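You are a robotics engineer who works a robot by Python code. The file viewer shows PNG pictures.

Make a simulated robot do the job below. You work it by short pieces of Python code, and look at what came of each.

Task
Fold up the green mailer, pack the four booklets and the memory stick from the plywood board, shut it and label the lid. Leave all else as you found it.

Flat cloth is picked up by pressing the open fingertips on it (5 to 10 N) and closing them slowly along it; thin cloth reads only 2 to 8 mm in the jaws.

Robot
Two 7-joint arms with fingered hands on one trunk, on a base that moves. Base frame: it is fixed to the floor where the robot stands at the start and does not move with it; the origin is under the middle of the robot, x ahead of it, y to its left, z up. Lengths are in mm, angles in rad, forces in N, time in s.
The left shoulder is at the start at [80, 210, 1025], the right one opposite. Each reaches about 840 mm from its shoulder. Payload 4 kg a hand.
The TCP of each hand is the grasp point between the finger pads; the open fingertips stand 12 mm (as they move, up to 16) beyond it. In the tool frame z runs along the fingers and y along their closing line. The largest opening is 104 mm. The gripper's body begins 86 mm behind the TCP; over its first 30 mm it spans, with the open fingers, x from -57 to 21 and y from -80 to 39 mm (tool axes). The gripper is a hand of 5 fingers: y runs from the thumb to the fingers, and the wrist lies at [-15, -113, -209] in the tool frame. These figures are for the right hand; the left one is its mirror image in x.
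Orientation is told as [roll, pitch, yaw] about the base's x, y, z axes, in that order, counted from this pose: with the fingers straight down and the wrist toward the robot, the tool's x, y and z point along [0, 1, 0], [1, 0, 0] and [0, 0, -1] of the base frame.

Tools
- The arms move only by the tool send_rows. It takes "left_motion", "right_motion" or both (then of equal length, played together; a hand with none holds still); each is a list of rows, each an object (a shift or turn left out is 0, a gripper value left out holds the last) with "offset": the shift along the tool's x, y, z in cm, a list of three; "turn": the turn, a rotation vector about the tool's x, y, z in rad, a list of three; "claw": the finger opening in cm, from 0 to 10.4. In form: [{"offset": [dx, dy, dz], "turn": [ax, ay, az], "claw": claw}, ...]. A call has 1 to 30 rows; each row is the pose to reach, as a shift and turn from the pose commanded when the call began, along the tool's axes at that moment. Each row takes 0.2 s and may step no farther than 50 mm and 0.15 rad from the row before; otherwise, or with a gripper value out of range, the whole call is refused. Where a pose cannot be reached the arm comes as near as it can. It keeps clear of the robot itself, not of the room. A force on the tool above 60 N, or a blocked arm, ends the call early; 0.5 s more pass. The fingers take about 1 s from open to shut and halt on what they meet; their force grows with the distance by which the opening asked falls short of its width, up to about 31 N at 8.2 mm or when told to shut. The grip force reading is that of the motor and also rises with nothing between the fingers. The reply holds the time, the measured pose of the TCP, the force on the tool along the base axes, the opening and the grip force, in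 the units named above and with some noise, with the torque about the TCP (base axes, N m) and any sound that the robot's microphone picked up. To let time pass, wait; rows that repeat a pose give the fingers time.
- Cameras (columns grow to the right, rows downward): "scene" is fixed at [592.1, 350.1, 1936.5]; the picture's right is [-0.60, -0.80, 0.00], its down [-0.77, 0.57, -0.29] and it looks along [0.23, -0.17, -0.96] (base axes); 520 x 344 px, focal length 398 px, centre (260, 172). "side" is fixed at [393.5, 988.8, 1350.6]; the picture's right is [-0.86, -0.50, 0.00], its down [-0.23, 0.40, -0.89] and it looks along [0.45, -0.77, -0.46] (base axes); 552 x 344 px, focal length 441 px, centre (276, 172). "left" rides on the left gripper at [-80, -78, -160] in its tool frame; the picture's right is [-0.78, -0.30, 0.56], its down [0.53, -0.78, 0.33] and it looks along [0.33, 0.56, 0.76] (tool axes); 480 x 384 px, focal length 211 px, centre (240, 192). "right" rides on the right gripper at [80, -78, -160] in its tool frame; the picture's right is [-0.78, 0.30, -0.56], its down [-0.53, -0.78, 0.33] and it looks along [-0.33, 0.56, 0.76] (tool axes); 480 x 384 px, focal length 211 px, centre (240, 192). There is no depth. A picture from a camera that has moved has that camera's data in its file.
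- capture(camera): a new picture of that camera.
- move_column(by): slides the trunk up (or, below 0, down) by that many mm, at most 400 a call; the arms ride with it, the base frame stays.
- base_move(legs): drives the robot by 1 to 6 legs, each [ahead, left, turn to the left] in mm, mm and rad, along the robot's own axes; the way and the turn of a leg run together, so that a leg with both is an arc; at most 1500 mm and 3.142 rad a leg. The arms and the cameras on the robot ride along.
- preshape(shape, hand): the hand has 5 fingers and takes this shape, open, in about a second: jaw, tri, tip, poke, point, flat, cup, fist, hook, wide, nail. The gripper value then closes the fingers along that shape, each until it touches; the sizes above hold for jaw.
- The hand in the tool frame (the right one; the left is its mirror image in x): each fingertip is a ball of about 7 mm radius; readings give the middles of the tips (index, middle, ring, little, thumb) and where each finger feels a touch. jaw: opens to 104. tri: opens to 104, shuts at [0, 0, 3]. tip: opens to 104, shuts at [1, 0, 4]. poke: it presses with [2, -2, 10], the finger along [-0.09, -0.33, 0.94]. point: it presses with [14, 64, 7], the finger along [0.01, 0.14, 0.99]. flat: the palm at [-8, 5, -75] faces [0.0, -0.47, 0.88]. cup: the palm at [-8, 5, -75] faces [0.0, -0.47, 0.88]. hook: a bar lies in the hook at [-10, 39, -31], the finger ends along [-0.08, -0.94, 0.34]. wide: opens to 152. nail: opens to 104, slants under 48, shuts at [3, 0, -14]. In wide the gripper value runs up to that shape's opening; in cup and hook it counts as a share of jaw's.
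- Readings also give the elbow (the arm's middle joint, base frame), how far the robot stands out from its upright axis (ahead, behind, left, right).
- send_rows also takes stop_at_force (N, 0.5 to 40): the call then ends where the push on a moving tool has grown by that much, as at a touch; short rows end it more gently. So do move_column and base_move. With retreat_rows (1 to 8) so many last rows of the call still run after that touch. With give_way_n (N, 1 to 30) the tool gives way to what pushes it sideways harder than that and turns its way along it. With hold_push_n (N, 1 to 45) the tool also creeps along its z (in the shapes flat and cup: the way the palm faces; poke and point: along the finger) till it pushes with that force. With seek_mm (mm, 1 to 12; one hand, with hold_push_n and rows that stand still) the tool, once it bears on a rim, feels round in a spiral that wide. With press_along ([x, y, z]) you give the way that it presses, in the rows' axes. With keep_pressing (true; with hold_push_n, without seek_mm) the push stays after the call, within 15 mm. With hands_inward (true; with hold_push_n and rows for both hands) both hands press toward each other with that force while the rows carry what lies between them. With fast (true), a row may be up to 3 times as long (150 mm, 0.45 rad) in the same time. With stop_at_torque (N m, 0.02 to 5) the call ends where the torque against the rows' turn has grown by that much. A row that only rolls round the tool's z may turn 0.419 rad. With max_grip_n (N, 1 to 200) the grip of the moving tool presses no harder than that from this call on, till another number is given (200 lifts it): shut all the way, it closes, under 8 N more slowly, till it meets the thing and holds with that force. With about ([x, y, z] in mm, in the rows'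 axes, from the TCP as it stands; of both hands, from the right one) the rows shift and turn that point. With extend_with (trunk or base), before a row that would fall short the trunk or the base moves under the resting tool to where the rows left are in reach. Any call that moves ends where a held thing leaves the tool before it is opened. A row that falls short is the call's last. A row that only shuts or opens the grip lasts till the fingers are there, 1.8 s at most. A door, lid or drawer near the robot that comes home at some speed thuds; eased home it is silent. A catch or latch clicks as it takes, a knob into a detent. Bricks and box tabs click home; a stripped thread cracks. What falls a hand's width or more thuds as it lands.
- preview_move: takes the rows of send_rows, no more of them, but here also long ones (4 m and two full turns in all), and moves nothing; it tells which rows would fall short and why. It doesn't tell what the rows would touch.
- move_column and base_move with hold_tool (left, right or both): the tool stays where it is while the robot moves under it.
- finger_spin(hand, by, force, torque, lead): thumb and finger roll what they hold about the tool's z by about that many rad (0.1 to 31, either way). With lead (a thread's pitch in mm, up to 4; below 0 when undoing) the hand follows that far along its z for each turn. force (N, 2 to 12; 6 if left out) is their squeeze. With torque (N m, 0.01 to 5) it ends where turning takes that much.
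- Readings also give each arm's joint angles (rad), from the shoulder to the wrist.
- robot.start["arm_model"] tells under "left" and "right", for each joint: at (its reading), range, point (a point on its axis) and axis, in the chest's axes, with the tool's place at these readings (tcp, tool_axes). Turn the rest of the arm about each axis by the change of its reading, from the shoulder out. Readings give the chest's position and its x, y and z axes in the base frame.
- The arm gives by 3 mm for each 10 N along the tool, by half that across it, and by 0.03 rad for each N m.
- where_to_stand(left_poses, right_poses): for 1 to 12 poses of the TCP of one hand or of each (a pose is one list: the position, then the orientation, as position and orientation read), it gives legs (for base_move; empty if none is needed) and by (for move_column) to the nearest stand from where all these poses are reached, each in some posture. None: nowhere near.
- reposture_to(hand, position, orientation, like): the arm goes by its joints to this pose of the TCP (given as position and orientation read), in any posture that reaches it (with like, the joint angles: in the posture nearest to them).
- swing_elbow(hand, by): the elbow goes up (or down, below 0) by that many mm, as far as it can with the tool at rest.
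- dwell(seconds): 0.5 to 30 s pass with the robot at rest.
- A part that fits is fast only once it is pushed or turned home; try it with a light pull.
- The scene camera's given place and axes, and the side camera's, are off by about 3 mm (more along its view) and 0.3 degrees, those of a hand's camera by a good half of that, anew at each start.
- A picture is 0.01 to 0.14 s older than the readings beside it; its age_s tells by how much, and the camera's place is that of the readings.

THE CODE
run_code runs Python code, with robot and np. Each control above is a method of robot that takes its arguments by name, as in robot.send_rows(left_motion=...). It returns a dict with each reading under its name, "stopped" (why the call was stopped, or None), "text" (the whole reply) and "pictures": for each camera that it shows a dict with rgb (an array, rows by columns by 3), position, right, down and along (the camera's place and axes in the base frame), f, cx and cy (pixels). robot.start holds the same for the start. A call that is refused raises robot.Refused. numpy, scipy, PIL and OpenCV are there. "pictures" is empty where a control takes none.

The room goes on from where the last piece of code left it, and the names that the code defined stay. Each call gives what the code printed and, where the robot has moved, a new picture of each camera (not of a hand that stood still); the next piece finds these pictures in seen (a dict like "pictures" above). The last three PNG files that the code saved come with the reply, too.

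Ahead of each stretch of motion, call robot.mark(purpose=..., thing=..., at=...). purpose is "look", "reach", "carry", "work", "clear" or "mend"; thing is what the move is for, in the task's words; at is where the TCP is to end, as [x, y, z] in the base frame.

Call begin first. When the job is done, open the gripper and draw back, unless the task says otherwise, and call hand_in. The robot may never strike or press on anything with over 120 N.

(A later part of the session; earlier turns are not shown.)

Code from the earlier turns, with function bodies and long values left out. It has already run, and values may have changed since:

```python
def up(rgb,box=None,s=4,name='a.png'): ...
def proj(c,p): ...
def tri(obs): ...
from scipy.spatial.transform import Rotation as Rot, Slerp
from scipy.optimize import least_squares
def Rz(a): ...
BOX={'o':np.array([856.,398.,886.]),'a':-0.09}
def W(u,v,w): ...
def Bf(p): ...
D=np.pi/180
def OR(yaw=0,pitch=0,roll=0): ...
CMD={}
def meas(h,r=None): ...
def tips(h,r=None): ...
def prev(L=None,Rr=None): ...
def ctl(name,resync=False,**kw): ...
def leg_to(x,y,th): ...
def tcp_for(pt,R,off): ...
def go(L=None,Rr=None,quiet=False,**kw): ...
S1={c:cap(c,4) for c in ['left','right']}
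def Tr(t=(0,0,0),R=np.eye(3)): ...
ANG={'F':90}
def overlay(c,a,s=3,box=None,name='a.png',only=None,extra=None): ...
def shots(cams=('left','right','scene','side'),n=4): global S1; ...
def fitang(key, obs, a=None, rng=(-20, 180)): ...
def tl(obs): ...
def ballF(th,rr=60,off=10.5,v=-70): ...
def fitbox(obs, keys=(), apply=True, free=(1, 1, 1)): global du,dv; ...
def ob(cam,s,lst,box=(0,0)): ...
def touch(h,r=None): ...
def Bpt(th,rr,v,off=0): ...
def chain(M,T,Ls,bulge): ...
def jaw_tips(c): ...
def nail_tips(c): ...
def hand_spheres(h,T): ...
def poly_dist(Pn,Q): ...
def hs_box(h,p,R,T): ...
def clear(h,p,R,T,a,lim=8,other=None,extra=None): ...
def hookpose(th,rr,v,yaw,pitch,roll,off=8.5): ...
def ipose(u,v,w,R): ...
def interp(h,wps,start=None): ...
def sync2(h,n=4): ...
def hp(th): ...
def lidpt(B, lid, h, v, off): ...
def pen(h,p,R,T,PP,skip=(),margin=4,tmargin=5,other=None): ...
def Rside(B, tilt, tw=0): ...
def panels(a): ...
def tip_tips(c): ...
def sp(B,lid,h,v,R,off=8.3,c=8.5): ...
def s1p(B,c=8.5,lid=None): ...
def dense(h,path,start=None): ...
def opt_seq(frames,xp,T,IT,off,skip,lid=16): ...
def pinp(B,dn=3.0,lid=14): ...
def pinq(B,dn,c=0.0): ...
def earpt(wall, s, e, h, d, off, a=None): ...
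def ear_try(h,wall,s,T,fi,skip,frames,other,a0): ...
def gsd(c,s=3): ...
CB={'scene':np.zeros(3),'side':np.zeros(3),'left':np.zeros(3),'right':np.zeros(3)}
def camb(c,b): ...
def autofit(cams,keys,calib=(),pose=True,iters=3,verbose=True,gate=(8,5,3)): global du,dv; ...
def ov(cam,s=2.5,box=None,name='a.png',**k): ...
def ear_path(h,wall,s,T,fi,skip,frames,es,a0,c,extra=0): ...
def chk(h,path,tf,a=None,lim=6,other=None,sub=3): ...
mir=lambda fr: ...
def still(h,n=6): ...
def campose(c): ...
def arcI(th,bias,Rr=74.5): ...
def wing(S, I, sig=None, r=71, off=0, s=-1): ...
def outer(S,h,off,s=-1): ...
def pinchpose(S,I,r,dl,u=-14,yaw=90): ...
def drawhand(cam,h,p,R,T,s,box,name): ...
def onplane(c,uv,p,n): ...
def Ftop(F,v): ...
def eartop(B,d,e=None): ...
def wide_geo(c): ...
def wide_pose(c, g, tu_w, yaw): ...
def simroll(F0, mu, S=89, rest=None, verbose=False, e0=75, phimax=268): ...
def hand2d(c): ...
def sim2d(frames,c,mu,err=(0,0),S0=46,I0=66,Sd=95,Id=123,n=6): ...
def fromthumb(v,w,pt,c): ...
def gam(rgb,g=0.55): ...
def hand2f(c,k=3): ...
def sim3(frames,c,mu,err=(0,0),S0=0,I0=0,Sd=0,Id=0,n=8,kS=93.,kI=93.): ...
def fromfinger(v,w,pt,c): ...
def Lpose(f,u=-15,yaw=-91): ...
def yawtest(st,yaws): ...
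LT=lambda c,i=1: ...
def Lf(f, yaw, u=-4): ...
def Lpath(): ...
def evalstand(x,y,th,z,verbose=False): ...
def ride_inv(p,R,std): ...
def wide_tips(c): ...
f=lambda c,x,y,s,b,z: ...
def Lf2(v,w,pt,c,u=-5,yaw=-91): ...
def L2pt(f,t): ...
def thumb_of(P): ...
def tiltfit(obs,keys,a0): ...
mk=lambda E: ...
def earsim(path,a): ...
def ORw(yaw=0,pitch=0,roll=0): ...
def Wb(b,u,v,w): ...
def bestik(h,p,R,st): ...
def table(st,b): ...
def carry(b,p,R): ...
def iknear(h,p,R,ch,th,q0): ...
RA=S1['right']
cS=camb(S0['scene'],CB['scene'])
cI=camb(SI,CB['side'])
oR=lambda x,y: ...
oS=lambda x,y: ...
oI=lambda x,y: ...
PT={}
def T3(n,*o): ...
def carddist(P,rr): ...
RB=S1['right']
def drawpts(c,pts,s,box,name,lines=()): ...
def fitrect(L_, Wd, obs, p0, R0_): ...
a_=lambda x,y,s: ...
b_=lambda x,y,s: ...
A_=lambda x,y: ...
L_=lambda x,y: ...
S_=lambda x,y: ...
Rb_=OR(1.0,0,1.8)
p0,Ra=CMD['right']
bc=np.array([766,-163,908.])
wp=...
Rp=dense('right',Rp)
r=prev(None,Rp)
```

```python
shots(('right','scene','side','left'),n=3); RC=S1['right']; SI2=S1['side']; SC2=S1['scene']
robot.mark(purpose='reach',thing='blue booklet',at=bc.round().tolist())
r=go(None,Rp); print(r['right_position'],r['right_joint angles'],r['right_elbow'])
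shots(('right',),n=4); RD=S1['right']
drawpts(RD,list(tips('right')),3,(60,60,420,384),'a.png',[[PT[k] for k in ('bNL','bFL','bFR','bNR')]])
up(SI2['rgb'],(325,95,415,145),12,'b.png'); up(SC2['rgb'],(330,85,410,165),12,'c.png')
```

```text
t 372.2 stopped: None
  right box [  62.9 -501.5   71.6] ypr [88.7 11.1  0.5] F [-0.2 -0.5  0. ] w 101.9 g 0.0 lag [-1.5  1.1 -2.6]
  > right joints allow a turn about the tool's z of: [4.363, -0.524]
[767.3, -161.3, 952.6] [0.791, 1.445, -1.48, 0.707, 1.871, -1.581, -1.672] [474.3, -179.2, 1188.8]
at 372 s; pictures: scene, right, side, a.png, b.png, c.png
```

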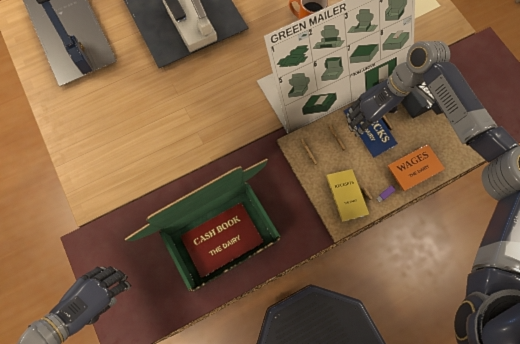

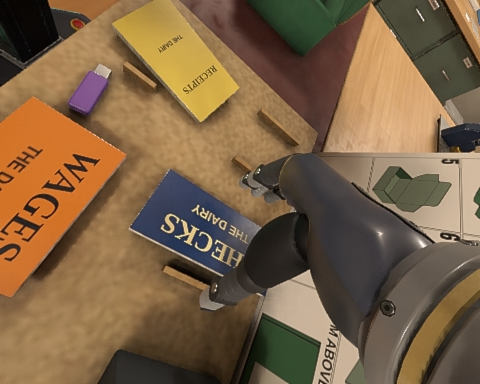

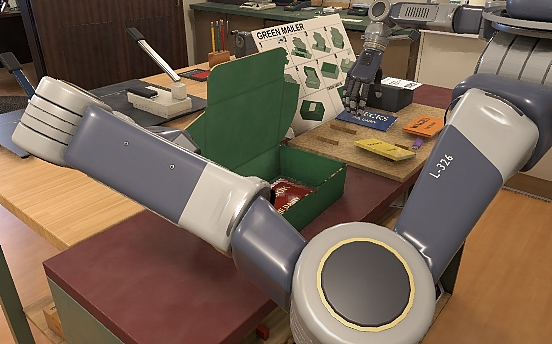

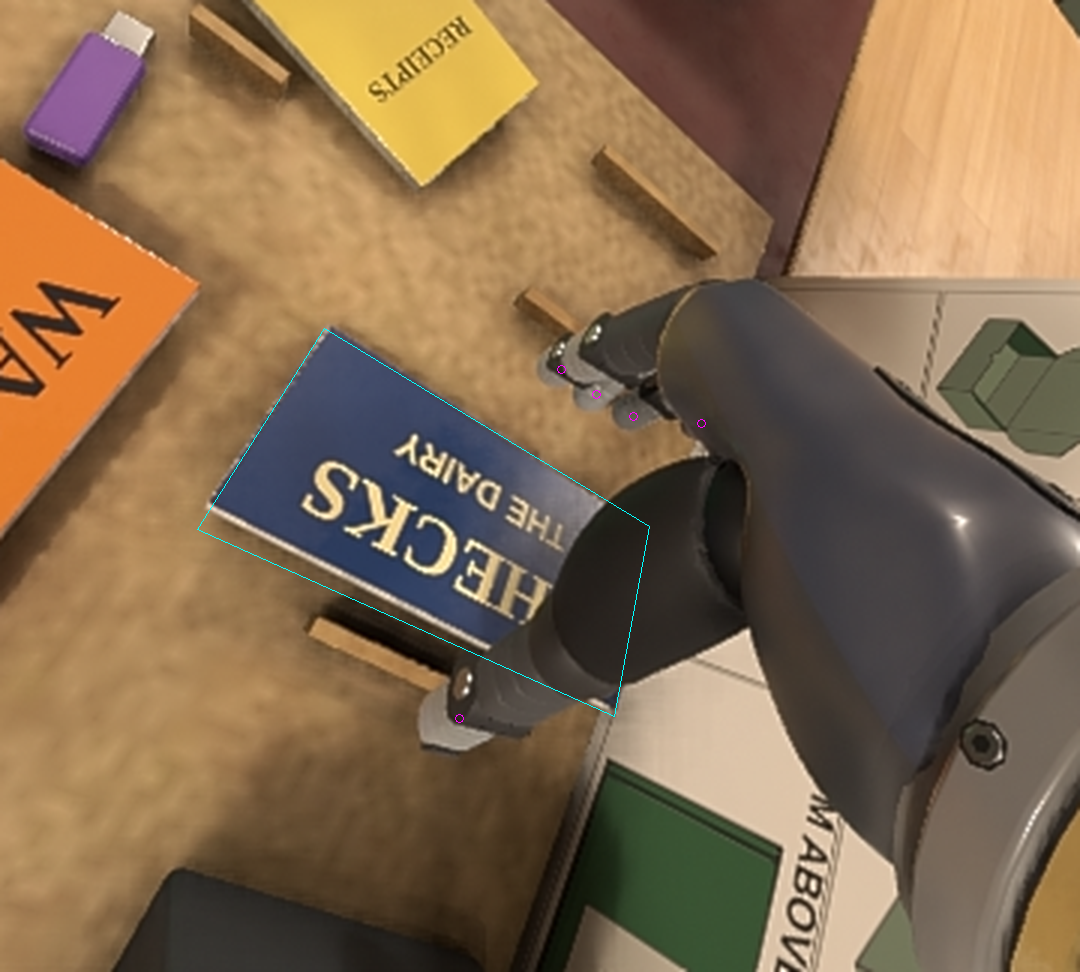

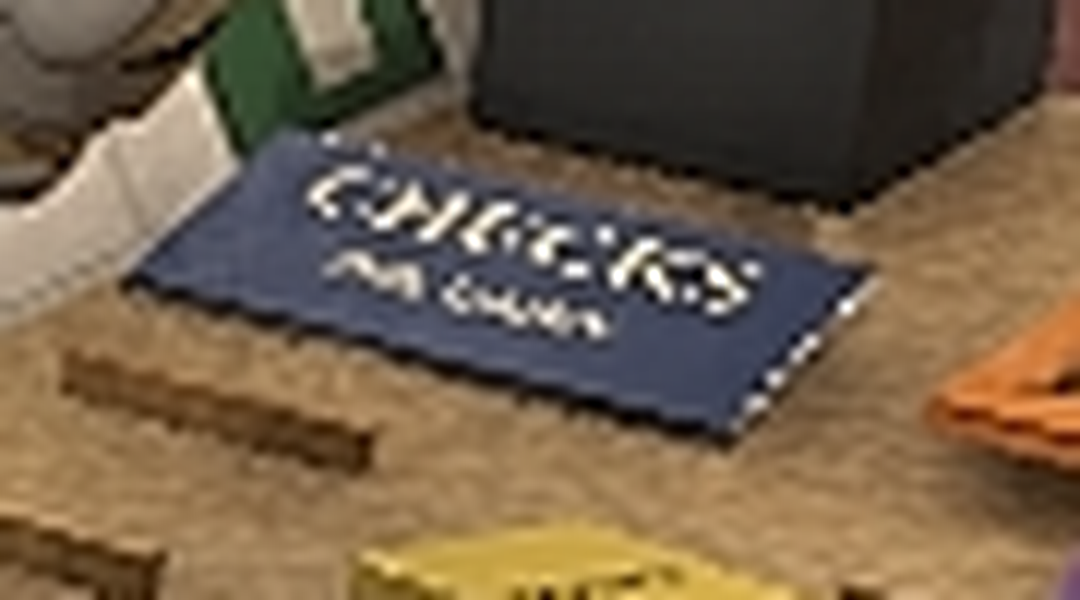

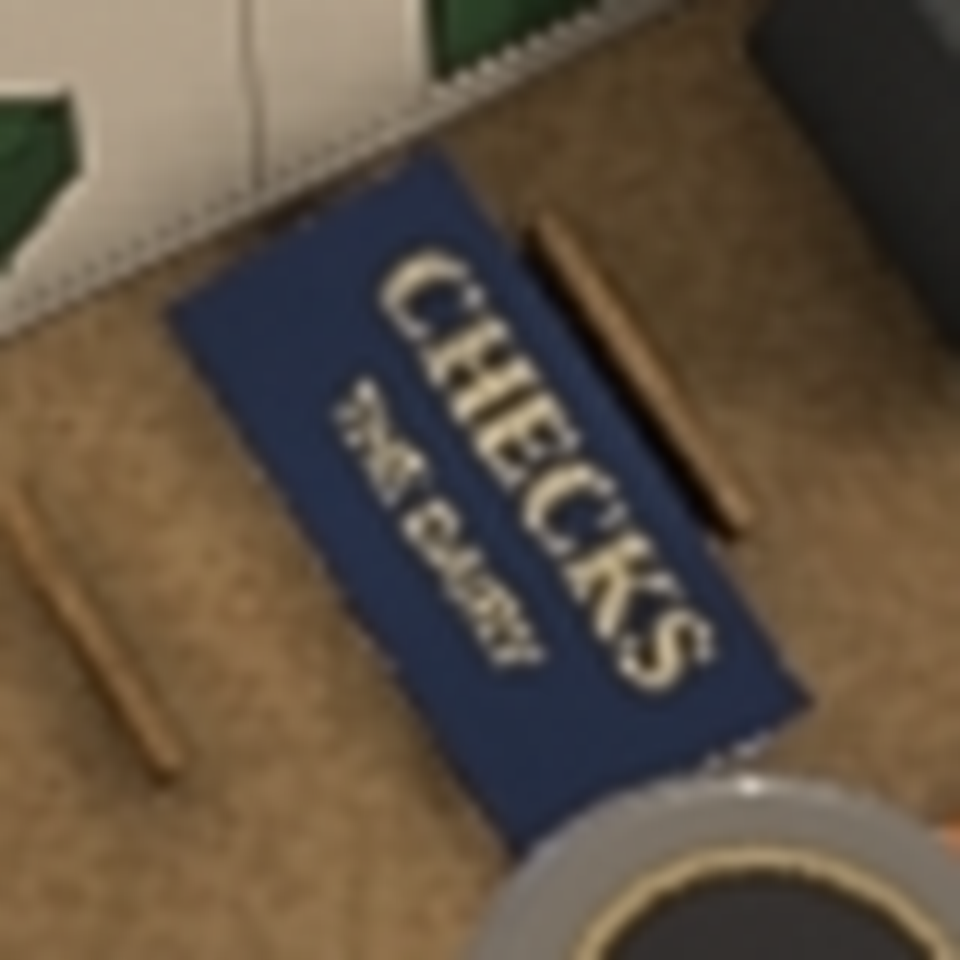

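```python
up(gam(RD['rgb'],0.8),(110,155,280,315),7,'a.png'); up(gam(RB['rgb'],0.8),(230,280,330,384),10,'b.png'); up(gam(RD['rgb'],0.8),(0,0,260,200),5,'c.png')
```

```text
at 372 s; pictures: a.png, b.png, c.png
```

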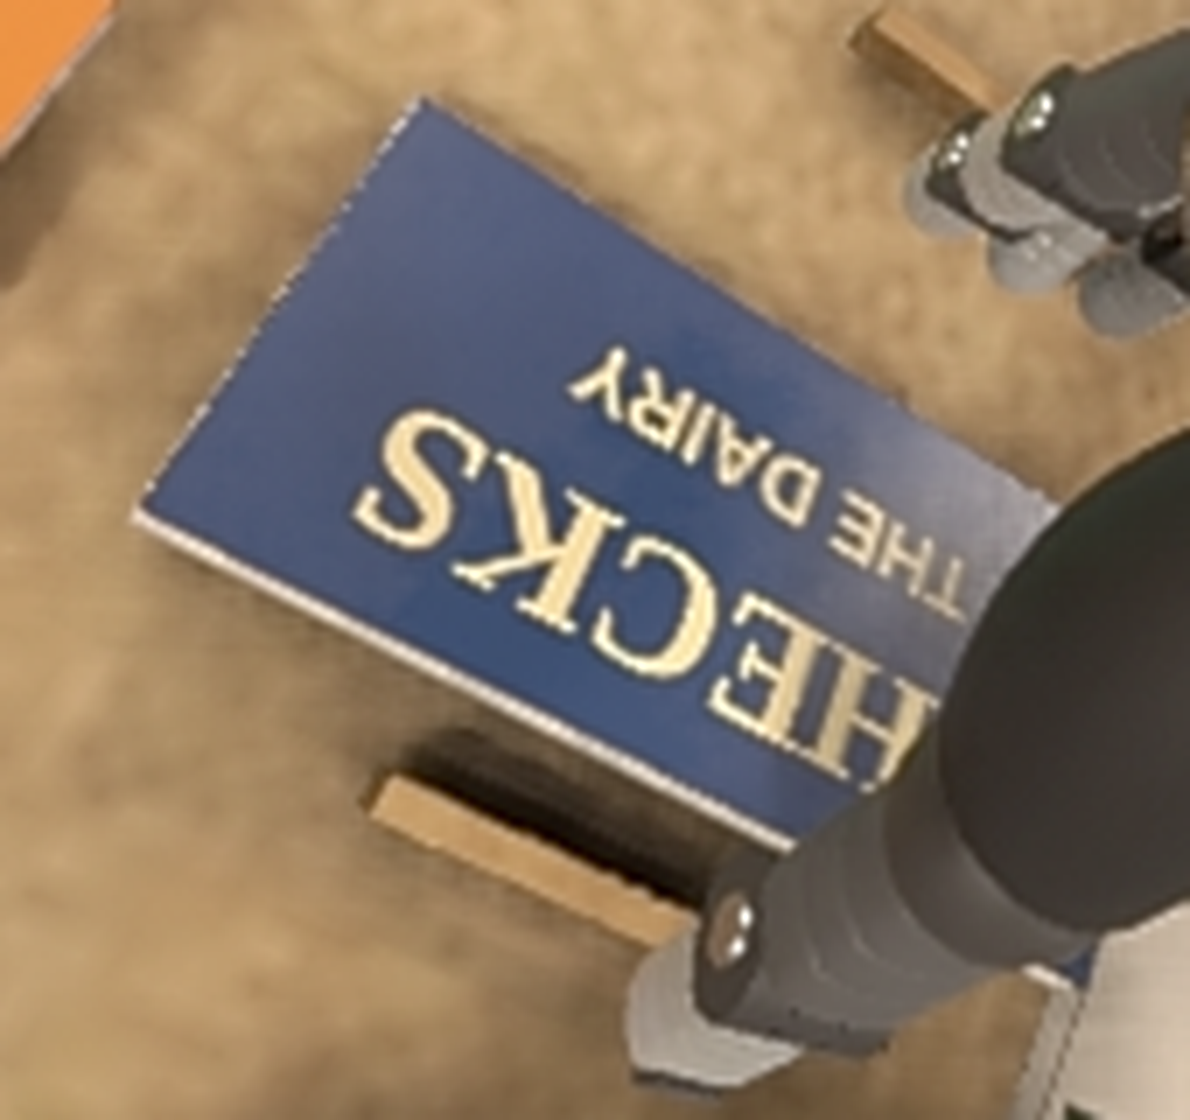

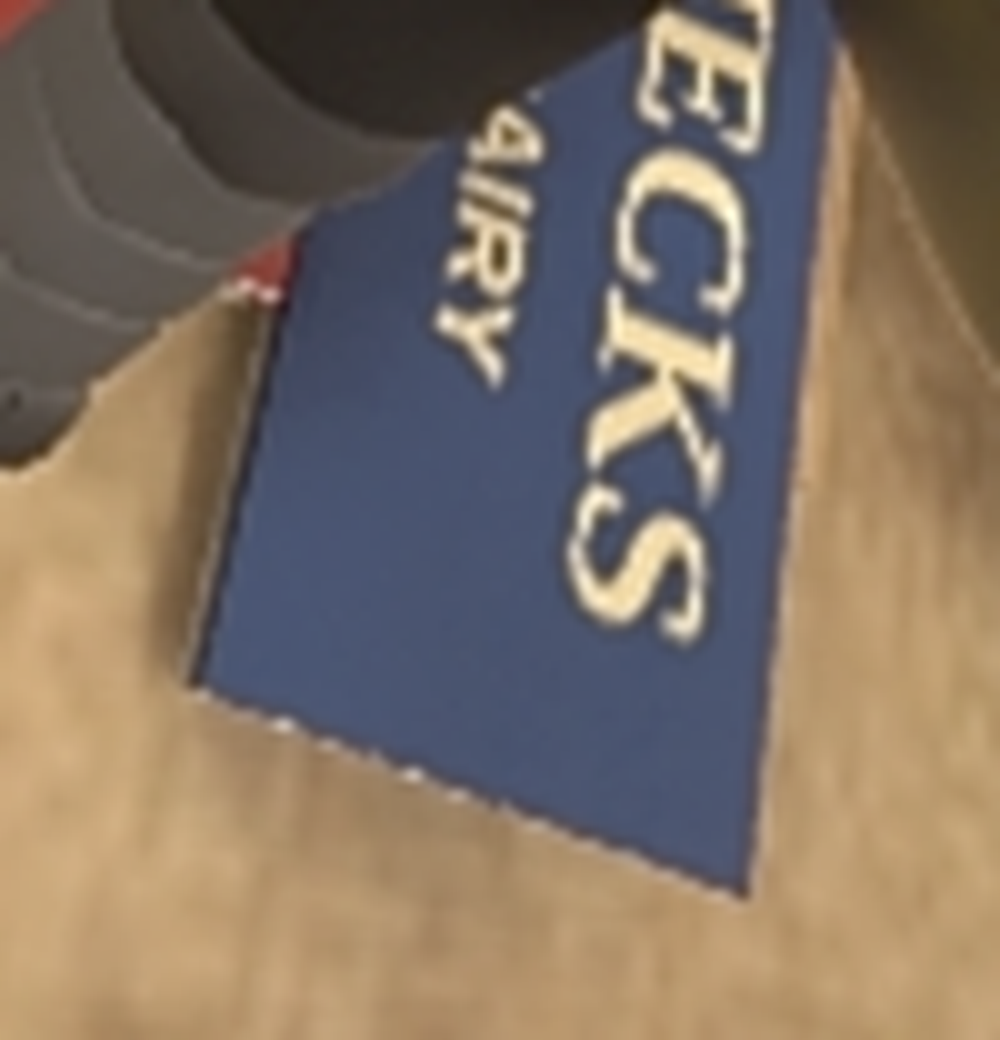

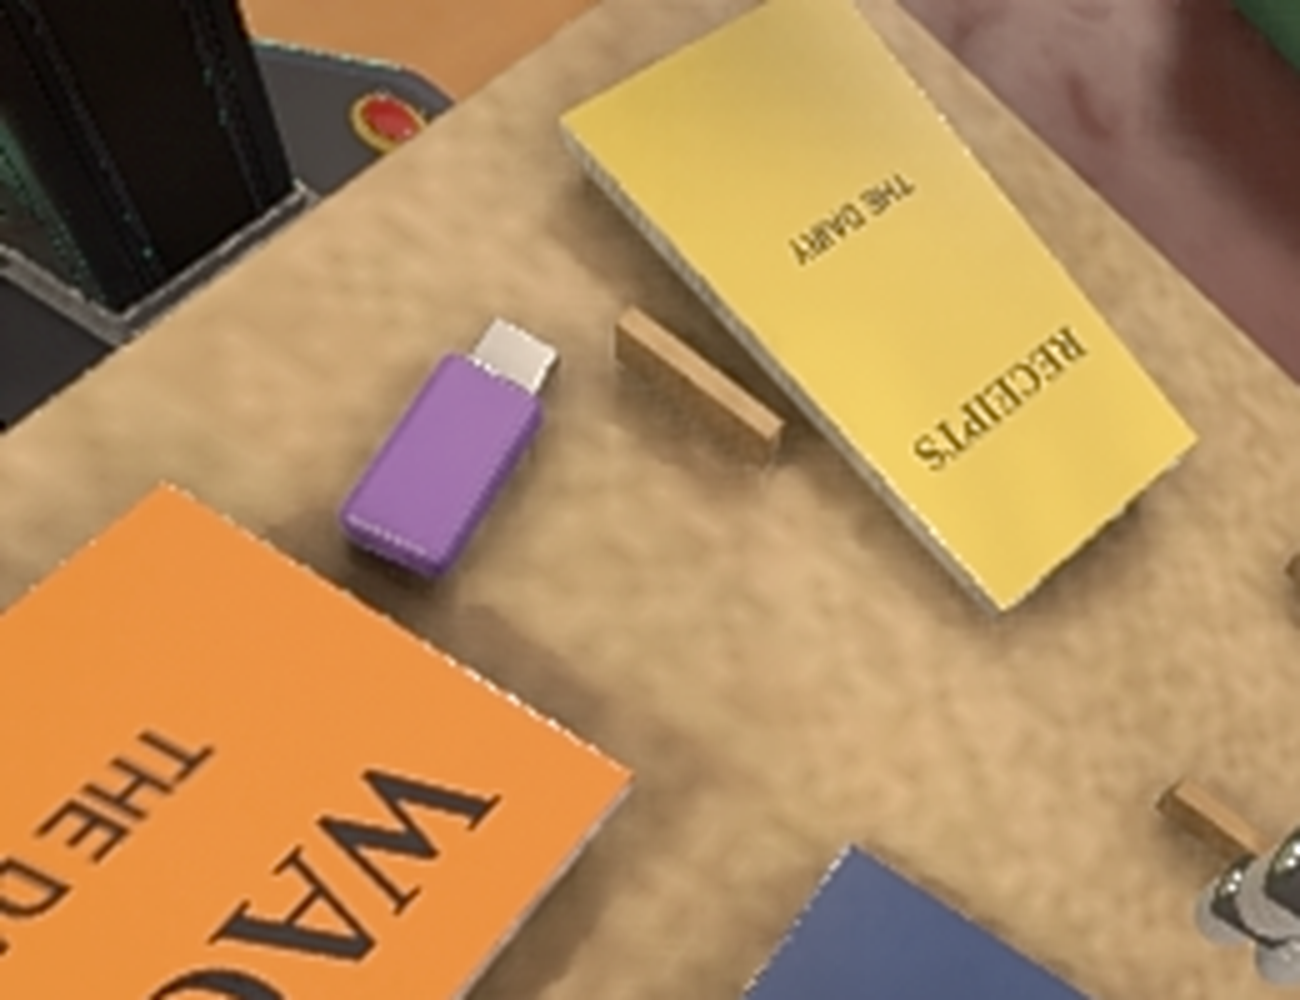

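```python
fa=lambda x,y:('A',60+x/4.5,180+y/4.5); fs=lambda x,y:('S',270+x/6,80+y/6); fi=lambda x,y:('I',285+x/7,95+y/7)
fb=lambda x,y:('B',230+x/10,280+y/10); fB=lambda x,y:('B',x/2.7,y/2.7); fd=lambda x,y:('D',110+x/7,155+y/7); fD=lambda x,y:('D',x/5,y/5); fi2=lambda x,y:('I',325+x/12,95+y/12)
OB={'bNL':[fa(668,727),fs(624,466),fi2(735,428),fb(207,688),fd(424,97)],'bNR':[fs(768,381),fi2(878,266),fb(748,900),fd(141,505)],
 'bFL':[fa(1017,541),fs(443,182),fi2(125,272)],'bFR':[fa(1138,752),fs(577,99),fi2(280,126),fd(1086,986)],
 'rNL':[fa(648,65),fs(215,577),fi(355,347),fB(287,642)],'rFL':[fa(877,64),fs(87,360),fi(80,268),fB(459,403)],
 'yNL':[fa(142,141),fs(437,850),fi(785,442)],'yFL':[fa(621,205),fs(341,570),fi(484,325),fB(397,774),fD(1198,438)],'yFR':[fa(611,457),fs(496,536),fi(620,305),fB(541,892),fD(1003,611)],'yNR':[fa(63,479),fs(596,805),fi(913,407),fD(560,120)],
 'oFL':[fa(570,884),fs(708,512),fi(824,229),fD(633,774)],'oNL':[fs(806,666),fi(1022,283),fD(165,483)],'oFR':[fs(952,388),fi(957,142),('D',11,296)],
 'ylN':[fa(243,567),fs(608,712),fi(865,368),fD(625,315)],'ylF':[fa(402,521),fi(770,343),fD(776,432)],'blN':[fs(733,292),fd(381,797)],'blF':[fa(1092,851),fs(631,140)],
 'plug':[fa(188,664),fs(648,720),fi(910,368),fD(528,336)],'neck':[fa(204,724),fs(673,701),fi(915,347),fD(493,375)],'tail':[fs(741,647),fi(945,312),fD(388,535)],
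 'rlN':[('S',330+172/12,85+765/12),fi2(372,437),fd(875,27)]}
CAMS=dict(A=RA,B=RB,D=RD,S=cS,I=cI); names=list(OB)
def camx(k,x):
    c=dict(CAMS[k]); M=np.array([c['right'],c['down'],c['along']]).T
    j={'A':0,'B':0,'D':0,'S':1,'I':2}[k]; d=x[6*j:6*j+6]
    c['position']=c['position']+M@d[:3]+(x[18+3*'ABD'.index(k):][:3] if k in 'ABD' else 0); M=M@Rot.from_rotvec(d[3:]*D).as_matrix(); c['right'],c['down'],c['along']=M.T; return c
P0=np.array([tri([(CAMS[k],u,v) for k,u,v in OB[n]])[0] for n in names])
def res(x):
    cs_={k:camx(k,x) for k in CAMS}; P=x[27:].reshape(-1,3)
    return np.r_[np.concatenate([(proj(cs_[k],P[i])-[u,v])/0.4 for i,n in enumerate(names) for k,u,v in OB[n]]),x[:18]/np.array([2,2,2,.2,.2,.2]+[4,4,5,.3,.3,.3]*2),x[18:27]/0.7]
s=least_squares(res,np.r_[np.zeros(27),P0.ravel()],loss='soft_l1'); XB=s.x[:27]
np.set_printoptions(precision=2); print(XB[:18].reshape(3,6),XB[18:],np.median(abs(s.fun))*0.4); np.set_printoptions(precision=1)
for n,p in zip(names,s.x[27:].reshape(-1,3)): PT[n]=p; print(n,p)
for a_,b_ in (('yNL','yFL'),('yNR','yFR'),('yNL','yNR'),('yFL','yFR'),('bNL','bFL'),('bNR','bFR'),('bFL','bFR'),('bNL','bNR'),('oFL','oFR'),('oNL','oFL'),('plug','tail')): d=PT[b_]-PT[a_]; print(a_,b_,np.linalg.norm(d).round(1),'yaw',np.degrees(np.arctan2(d[1],d[0])).round(1),'slope',np.degrees(np.arcsin(d[2]/np.linalg.norm(d))).round(1))
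cD=camx('D',XB); cB_=camx('B',XB)
nb=np.cross(PT['bFL']-PT['bNL'],PT['bNL']-PT['bNR']); nb/=np.linalg.norm(nb); print(nb)
for t in (4,5,6,7,8): print(t,(proj(cD,PT['bNR']-t*nb)-[110,155])*7,(proj(cB_,PT['bNL']-t*nb)-[230,280])*10,(proj(camx('I',XB),PT['bNL']-t*nb)-[325,95])*12)
print((proj(cD,PT['bNR'])-[110,155])*7,(proj(cB_,PT['bNL'])-[230,280])*10,(proj(camx('I',XB),PT['bNL'])-[325,95])*12)
```

```text
[[-0.93 -1.17 -1.   -0.21  0.02 -0.08]
 [ 1.39  0.3   5.53 -0.18 -0.13  0.04]
 [-0.43 -0.85 -1.22 -0.08 -0.06 -0.  ]] [-0.03 -0.25  0.74  0.11  0.26 -0.36 -0.07  0.02 -0.15] 0.1294901703497544
bNL [ 693.9 -114.3  899.7]
bNR [ 682.6 -184.9  917.4]
bFL [ 851.2 -139.9  897.9]
bFR [ 841.3 -209.7  916.6]
rNL [761.3  71.7 914.8]
rFL [877.7  54.3 914.7]
yNL [609.4  71.  914.8]
yFL [730.9  23.9 913. ]
yFR [703.7 -45.2 901.7]
yNR [583.    1.  905.2]
oFL [ 653.2 -124.3  912.7]
oNL [ 574.4 -112.   911.7]
oFR [ 632.5 -252.5  910.8]
ylN [610.1 -30.6 903.1]
ylF [644.5 -36.1 902.9]
blN [ 727.4 -211.1  901. ]
blF [ 812.9 -222.6  906.2]
plug [597.3 -44.4 899. ]
neck [597.3 -57.2 901. ]
tail [598.1 -98.2 900.8]
rlN [760.5 -65.7 901. ]
yNL yFL 130.3 yaw -21.1 slope -0.8
yNR yFR 129.3 yaw -21.0 slope -1.6
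yNL yNR 75.3 yaw -110.7 slope -7.3
yFL yFR 75.2 yaw -111.5 slope -8.6
bNL bFL 159.4 yaw -9.2 slope -0.6
bNR bFR 160.6 yaw -8.9 slope -0.3
bFL bFR 72.9 yaw -98.1 slope 14.8
bNL bNR 73.6 yaw -99.1 slope 13.9
oFL oFR 129.8 yaw -99.2 slope -0.8
oNL oFL 79.8 yaw -8.9 slope 0.7
plug tail 53.9 yaw -89.1 slope 1.9
[0.  0.2 1. ]
4 [133.9 512.2] [194.9 680.9] [727.5 442.7]
5 [132.4 514. ] [191.5 679.7] [727.6 446.4]
6 [130.8 515.9] [188.1 678.5] [727.6 450.1]
7 [129.3 517.8] [184.8 677.3] [727.6 453.7]
8 [127.8 519.6] [181.5 676.2] [727.7 457.4]
[140.2 504.5] [208.6 685.8] [727.3 427.9]
at 372 s; pictures: none, as the robot has not moved
```

```python
Rg=ORw(81,11); fdir=np.array([0.156,0.988,0]); pg=np.array([762.3,-161.4,912.])
Rp=[(pg-fdir*1+[2,0,24],Rg,9.2),(pg-fdir*1.5+[0,0,11],Rg,8.7),(pg-fdir*1.5+[0,0,6],Rg,8.6)]
r=go(None,Rp); print(tips('right'))
p1=CMD['right'][0]
r=go(None,[(p1-[0,0,z],Rg,8.6) for z in (2.5,5,7,9)],stop_at_force=2.5); print(r['right_position'],tips('right'),r.get('right_touch'))
shots(('right','side'),n=2)
drawpts(camx('D',XB)|{k:S1['right'][k] for k in ('rgb','position','right','down','along')},list(tips('right')),5,(110,130,330,340),'a.png',[[PT[k] for k in ('bNL','bFL','bFR','bNR')]])
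up(S1['side']['rgb'],(325,85,415,145),12,'b.png')
```

```text
t 373.4 stopped: None
  right box [  57.2 -505.2   36.6] ypr [88.3 11.   0.4] F [0.4 1.1 0. ] w 88.7 g 5.0 lag [0.8 1.4 0.4]
  > right joints allow a turn about the tool's z of: [4.363, -0.524]
[[ 762.2 -117.6  903.7]
 [ 779.5 -119.4  904.4]
 [ 795.2 -120.1  907.7]
 [ 810.7 -120.   923.1]
 [ 753.3 -209.3  921.7]]
t 374.7 stopped: stopped in row 4 (right hand): the force on the tool changed by as much as was asked; the commanded pose now lies on the row's line, as far along as the tool got
  right box [  57.8 -507.2   32.4] ypr [88.3 10.9  0.4] F [-0.7  0.7  1.5] w 84.8 g 0.0 lag [ 0.2 -0.2 -0.5]
  > right_touch: [-, [-10.0, 51.1, 12.6], -, -, -]
  > right joints allow a turn about the tool's z of: [4.363, -0.524]
  > stopped in row 4 (right hand): the force on the tool changed by as much as was asked; the commanded pose now lies on the row's line, as far along as the tool got
[761.5, -166.3, 913.4] [[ 763.3 -116.6  899.4]
 [ 780.2 -120.4  900. ]
 [ 795.6 -122.2  903.6]
 [ 812.7 -120.3  919.5]
 [ 753.1 -216.1  920.3]] [None, [-10.0, 51.1, 12.6], None, None, None]
at 375 s; pictures: scene, right, side, a.png, b.png
```

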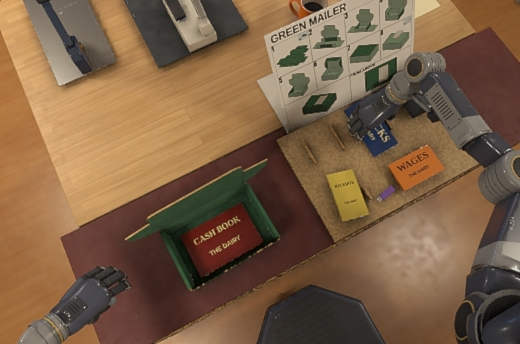

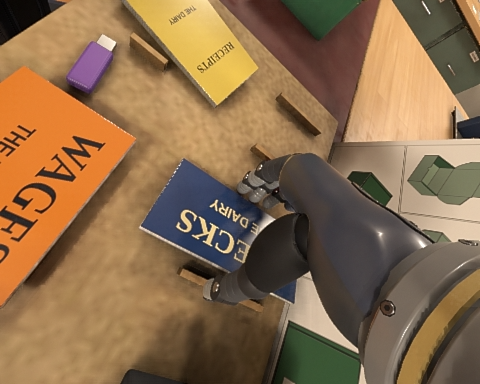

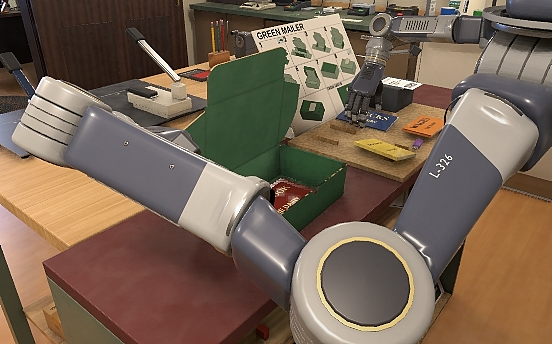

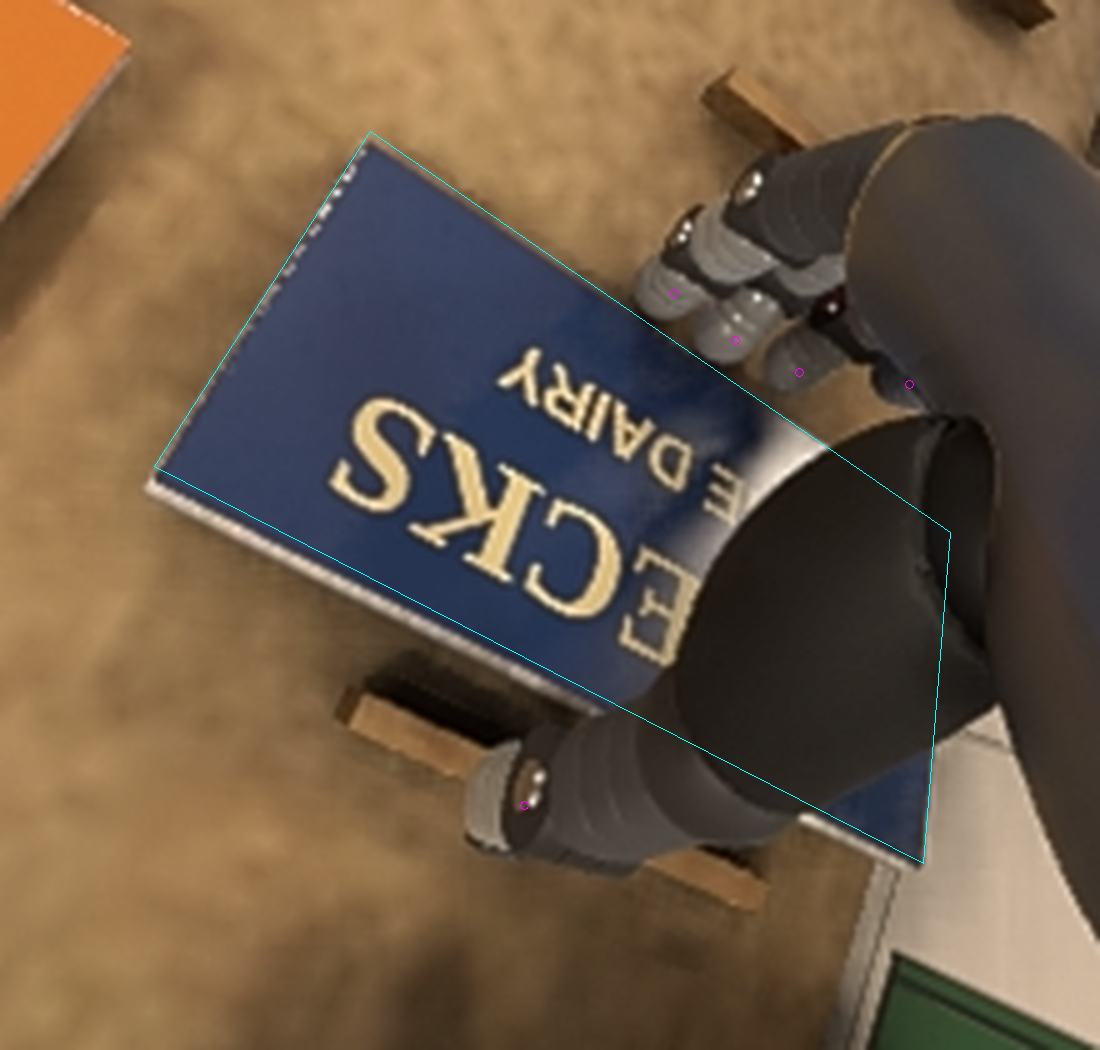

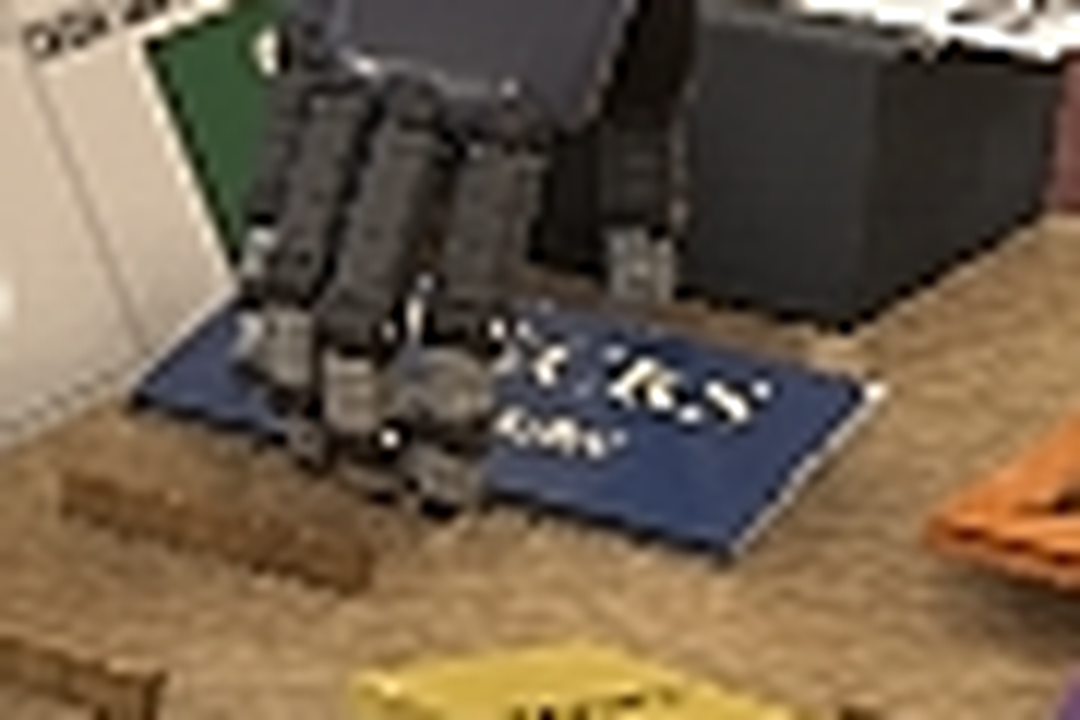

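```python
def Rf(tip,c,R): return tcp_for(np.array(tip,float),R,jaw_tips(c)[1])
Rg=ORw(81,9.2)
Rp=[(Rf((780,-120.5,899.2),8.0,ORw(81,10)),ORw(81,10),8.0),(Rf((779.8,-121.3,898.8),7.3,Rg),Rg,7.3)]
Rp+=[(Rp[-1][0],Rg,5.5)]
r=go(None,Rp,max_grip_n=10); print(r['right_position'],tips('right'),r.get('right_touch'))
robot.mark(purpose='carry',thing='blue booklet',at=W(0,0,20).round().tolist())
pg=CMD['right'][0]
r=go(None,[(pg+[0,0,5],Rg,5.5),(pg+[-1,0,14],Rg,5.5),(pg+[-4,2,30],Rg,5.5)]); print(r.get('right_touch'),r['right_fingertips'])
shots(('right','side'),n=3)
up(S1['right']['rgb'],(110,130,330,340),5,'a.png'); up(S1['side']['rgb'],(325,75,415,145),12,'b.png')
```

```text
t 376.1 stopped: None
  right box [  55.5 -500.6   29.8] ypr [88.2  8.8 -0.2] F [1.  0.6 2.4] w 70.9 g 9.5 lag [ 2.6 -1.6 -1.1]
  > right_touch: [[6.3, 39.7, 6.0], [-10.1, 41.9, 8.2], [-27.0, 40.4, 6.5], -, [0.3, -35.2, 3.9]]
  > right joints allow a turn about the tool's z of: [4.363, -0.524]
[760.0, -159.4, 910.8] [[ 760.8 -115.8  900.6]
 [ 777.9 -117.5  900.1]
 [ 793.7 -122.5  903.9]
 [ 809.3 -124.4  916.8]
 [ 753.5 -200.   914.6]] [[6.3, 39.7, 6.0], [-10.1, 41.9, 8.2], [-27.0, 40.4, 6.5], None, [0.3, -35.2, 3.9]]
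t 377.1 stopped: None
  right box [  53.4 -499.3   58.7] ypr [88.3  9.1  0. ] F [-0.7  0.4 -0.7] w 63.7 g 9.5 lag [ 0.4 -1.5  0. ]
  > right_touch: [[9.5, 42.2, 10.9], [-14.8, 42.9, 12.1], -, -, [0.3, -32.6, 4.5]]
  > right joints allow a turn about the tool's z of: [4.538, -0.873]
[[9.5, 42.2, 10.9], [-14.8, 42.9, 12.1], None, None, [0.3, -32.6, 4.5]] [[6.1, 39.6, 4.1], [-11.1, 42.0, 3.7], [-27.2, 33.5, 0.1], [-43.4, 36.5, -11.8], [-0.1, -36.7, 3.0]]
at 377 s; pictures: scene, right, side, a.png, b.png
```

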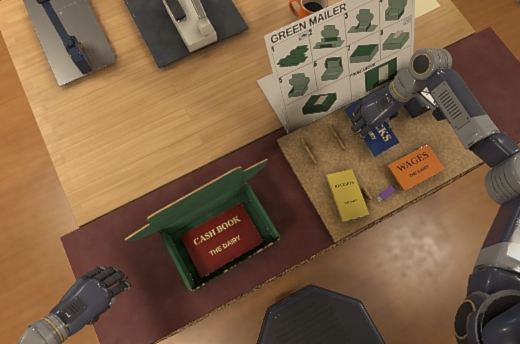

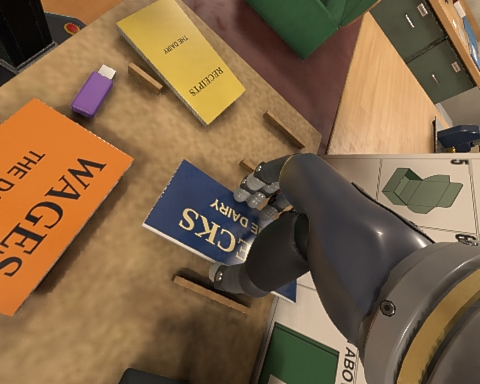

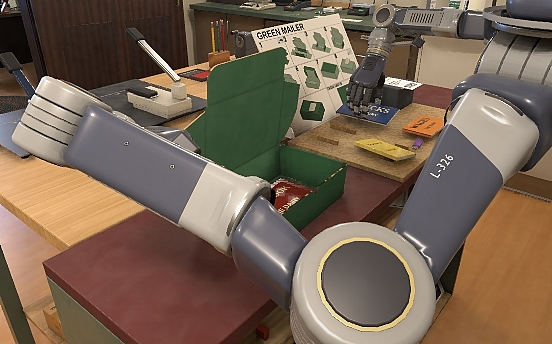

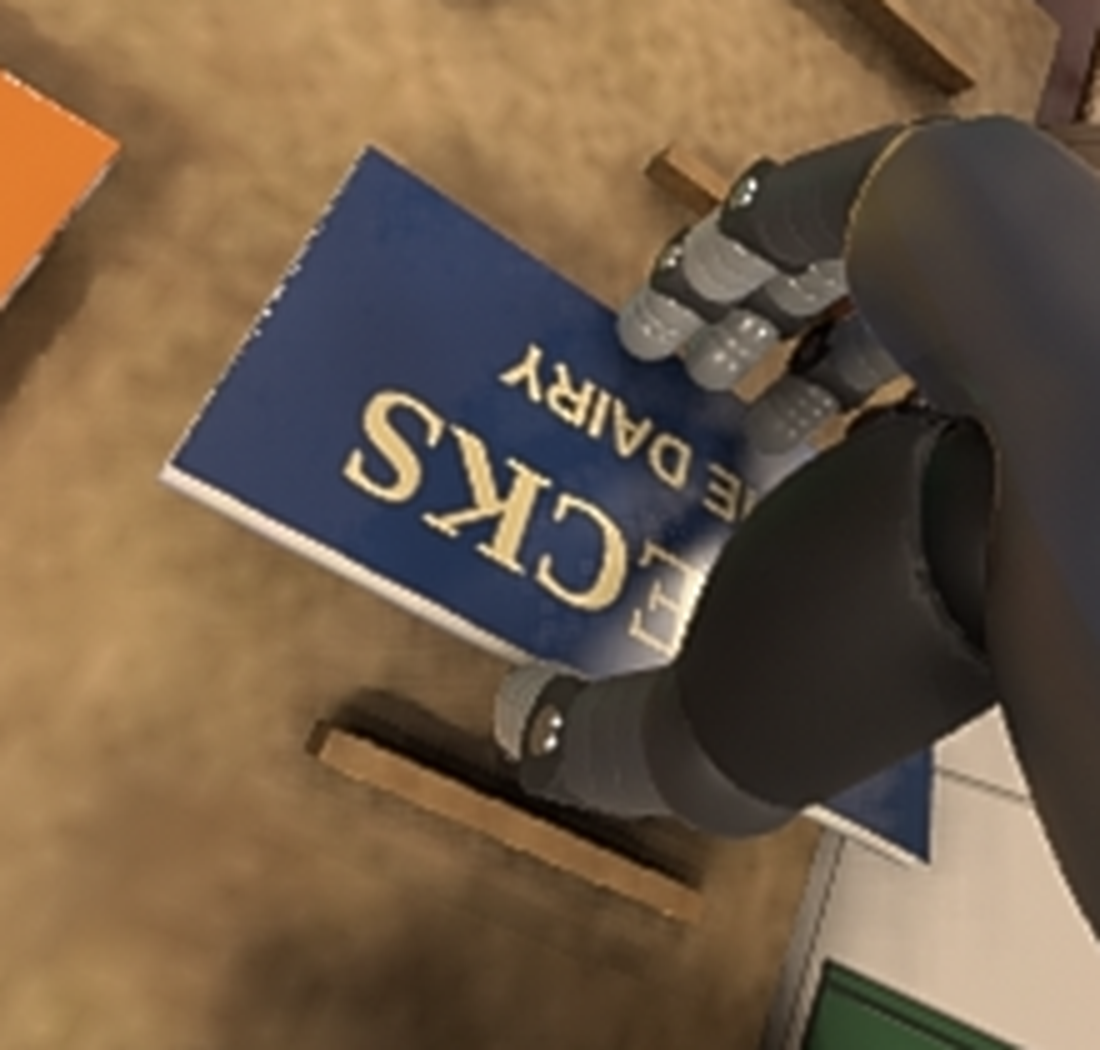

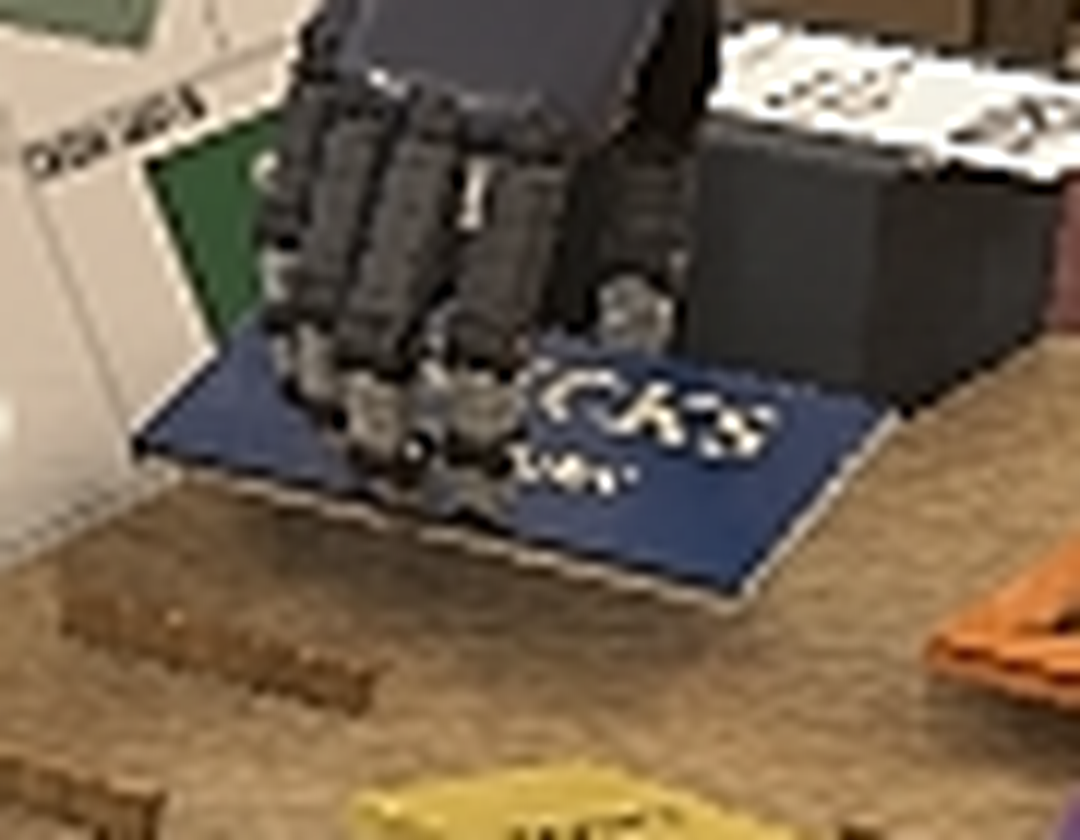

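```python
c0=S1['right']
r=ctl('dwell',seconds=0.7); print(r['right_fingertips'],r.get('right_touch'))
shots(('right','side'),n=3)
pT,RT=meas('right'); cr=S1['right']; ci=camb(S1['side'],CB['side'])
a_=lambda x,y,s:(cr,110+x/5,130+y/5,s); b_=lambda x,y,s:(ci,325+x/12,75+y/12,s)
pb,Rb=fitrect(160,73.2,[a_(368,145,(1,1)),a_(168,463,(1,-1)),a_(931,856,(-1,-1)),b_(735,592,(1,1)),b_(898,405,(1,-1)),b_(133,438,(-1,1))],pT,RT)
print('in tool',RT.T@(pb-pT),Rot.from_matrix(RT.T@Rb).as_rotvec()/D); HOLD=(RT.T@(pb-pT),RT.T@Rb)
im=np.hstack([c0['rgb'][130:340,110:330],cr['rgb'][130:340,110:330]]); up(im,None,3,'a.png'); up(S1['side']['rgb'],(345,90,385,130),24,'b.png')
```

```text
t 377.8 stopped: None
  left box [-23.1 245.2 153.3] ypr [-69.5 -17.    0.2] F [ 0.3 -0.4 -0.2] w 29.6 g 0.1 lag [ 0.9  0.7 -0.2]
  right box [  53.6 -499.2   58.2] ypr [88.3  8.9 -0. ] F [-0.2  0.4 -0.9] w 63.7 g 9.9 lag [ 0.2 -1.5  0.5]
  > left_mean force: [-0.09, -0.01, -0.19]
  > right_mean force: [-0.02, 0.21, -0.37]
  > right_touch: [[9.3, 42.1, 10.9], [-14.3, 42.8, 12.0], -, -, [-0.6, -31.6, 3.7]]
[[6.1, 39.6, 4.1], [-11.1, 42.0, 3.7], [-27.2, 33.5, 0.1], [-43.4, 36.5, -11.8], [-0.1, -36.7, 3.0]] [[9.3, 42.1, 10.9], [-14.3, 42.8, 12.0], None, None, [-0.6, -31.6, 3.7]]
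res [-0.7 -0.3  0.1 -0.1  0.1  0.4 -0.1 -0.5 -1.2  0.4 -1.   0.2]
in tool [-6.9  4.1  6.4] [ 8.6  0.7 -0.4]
at 378 s; pictures: scene, side, a.png, b.png
```

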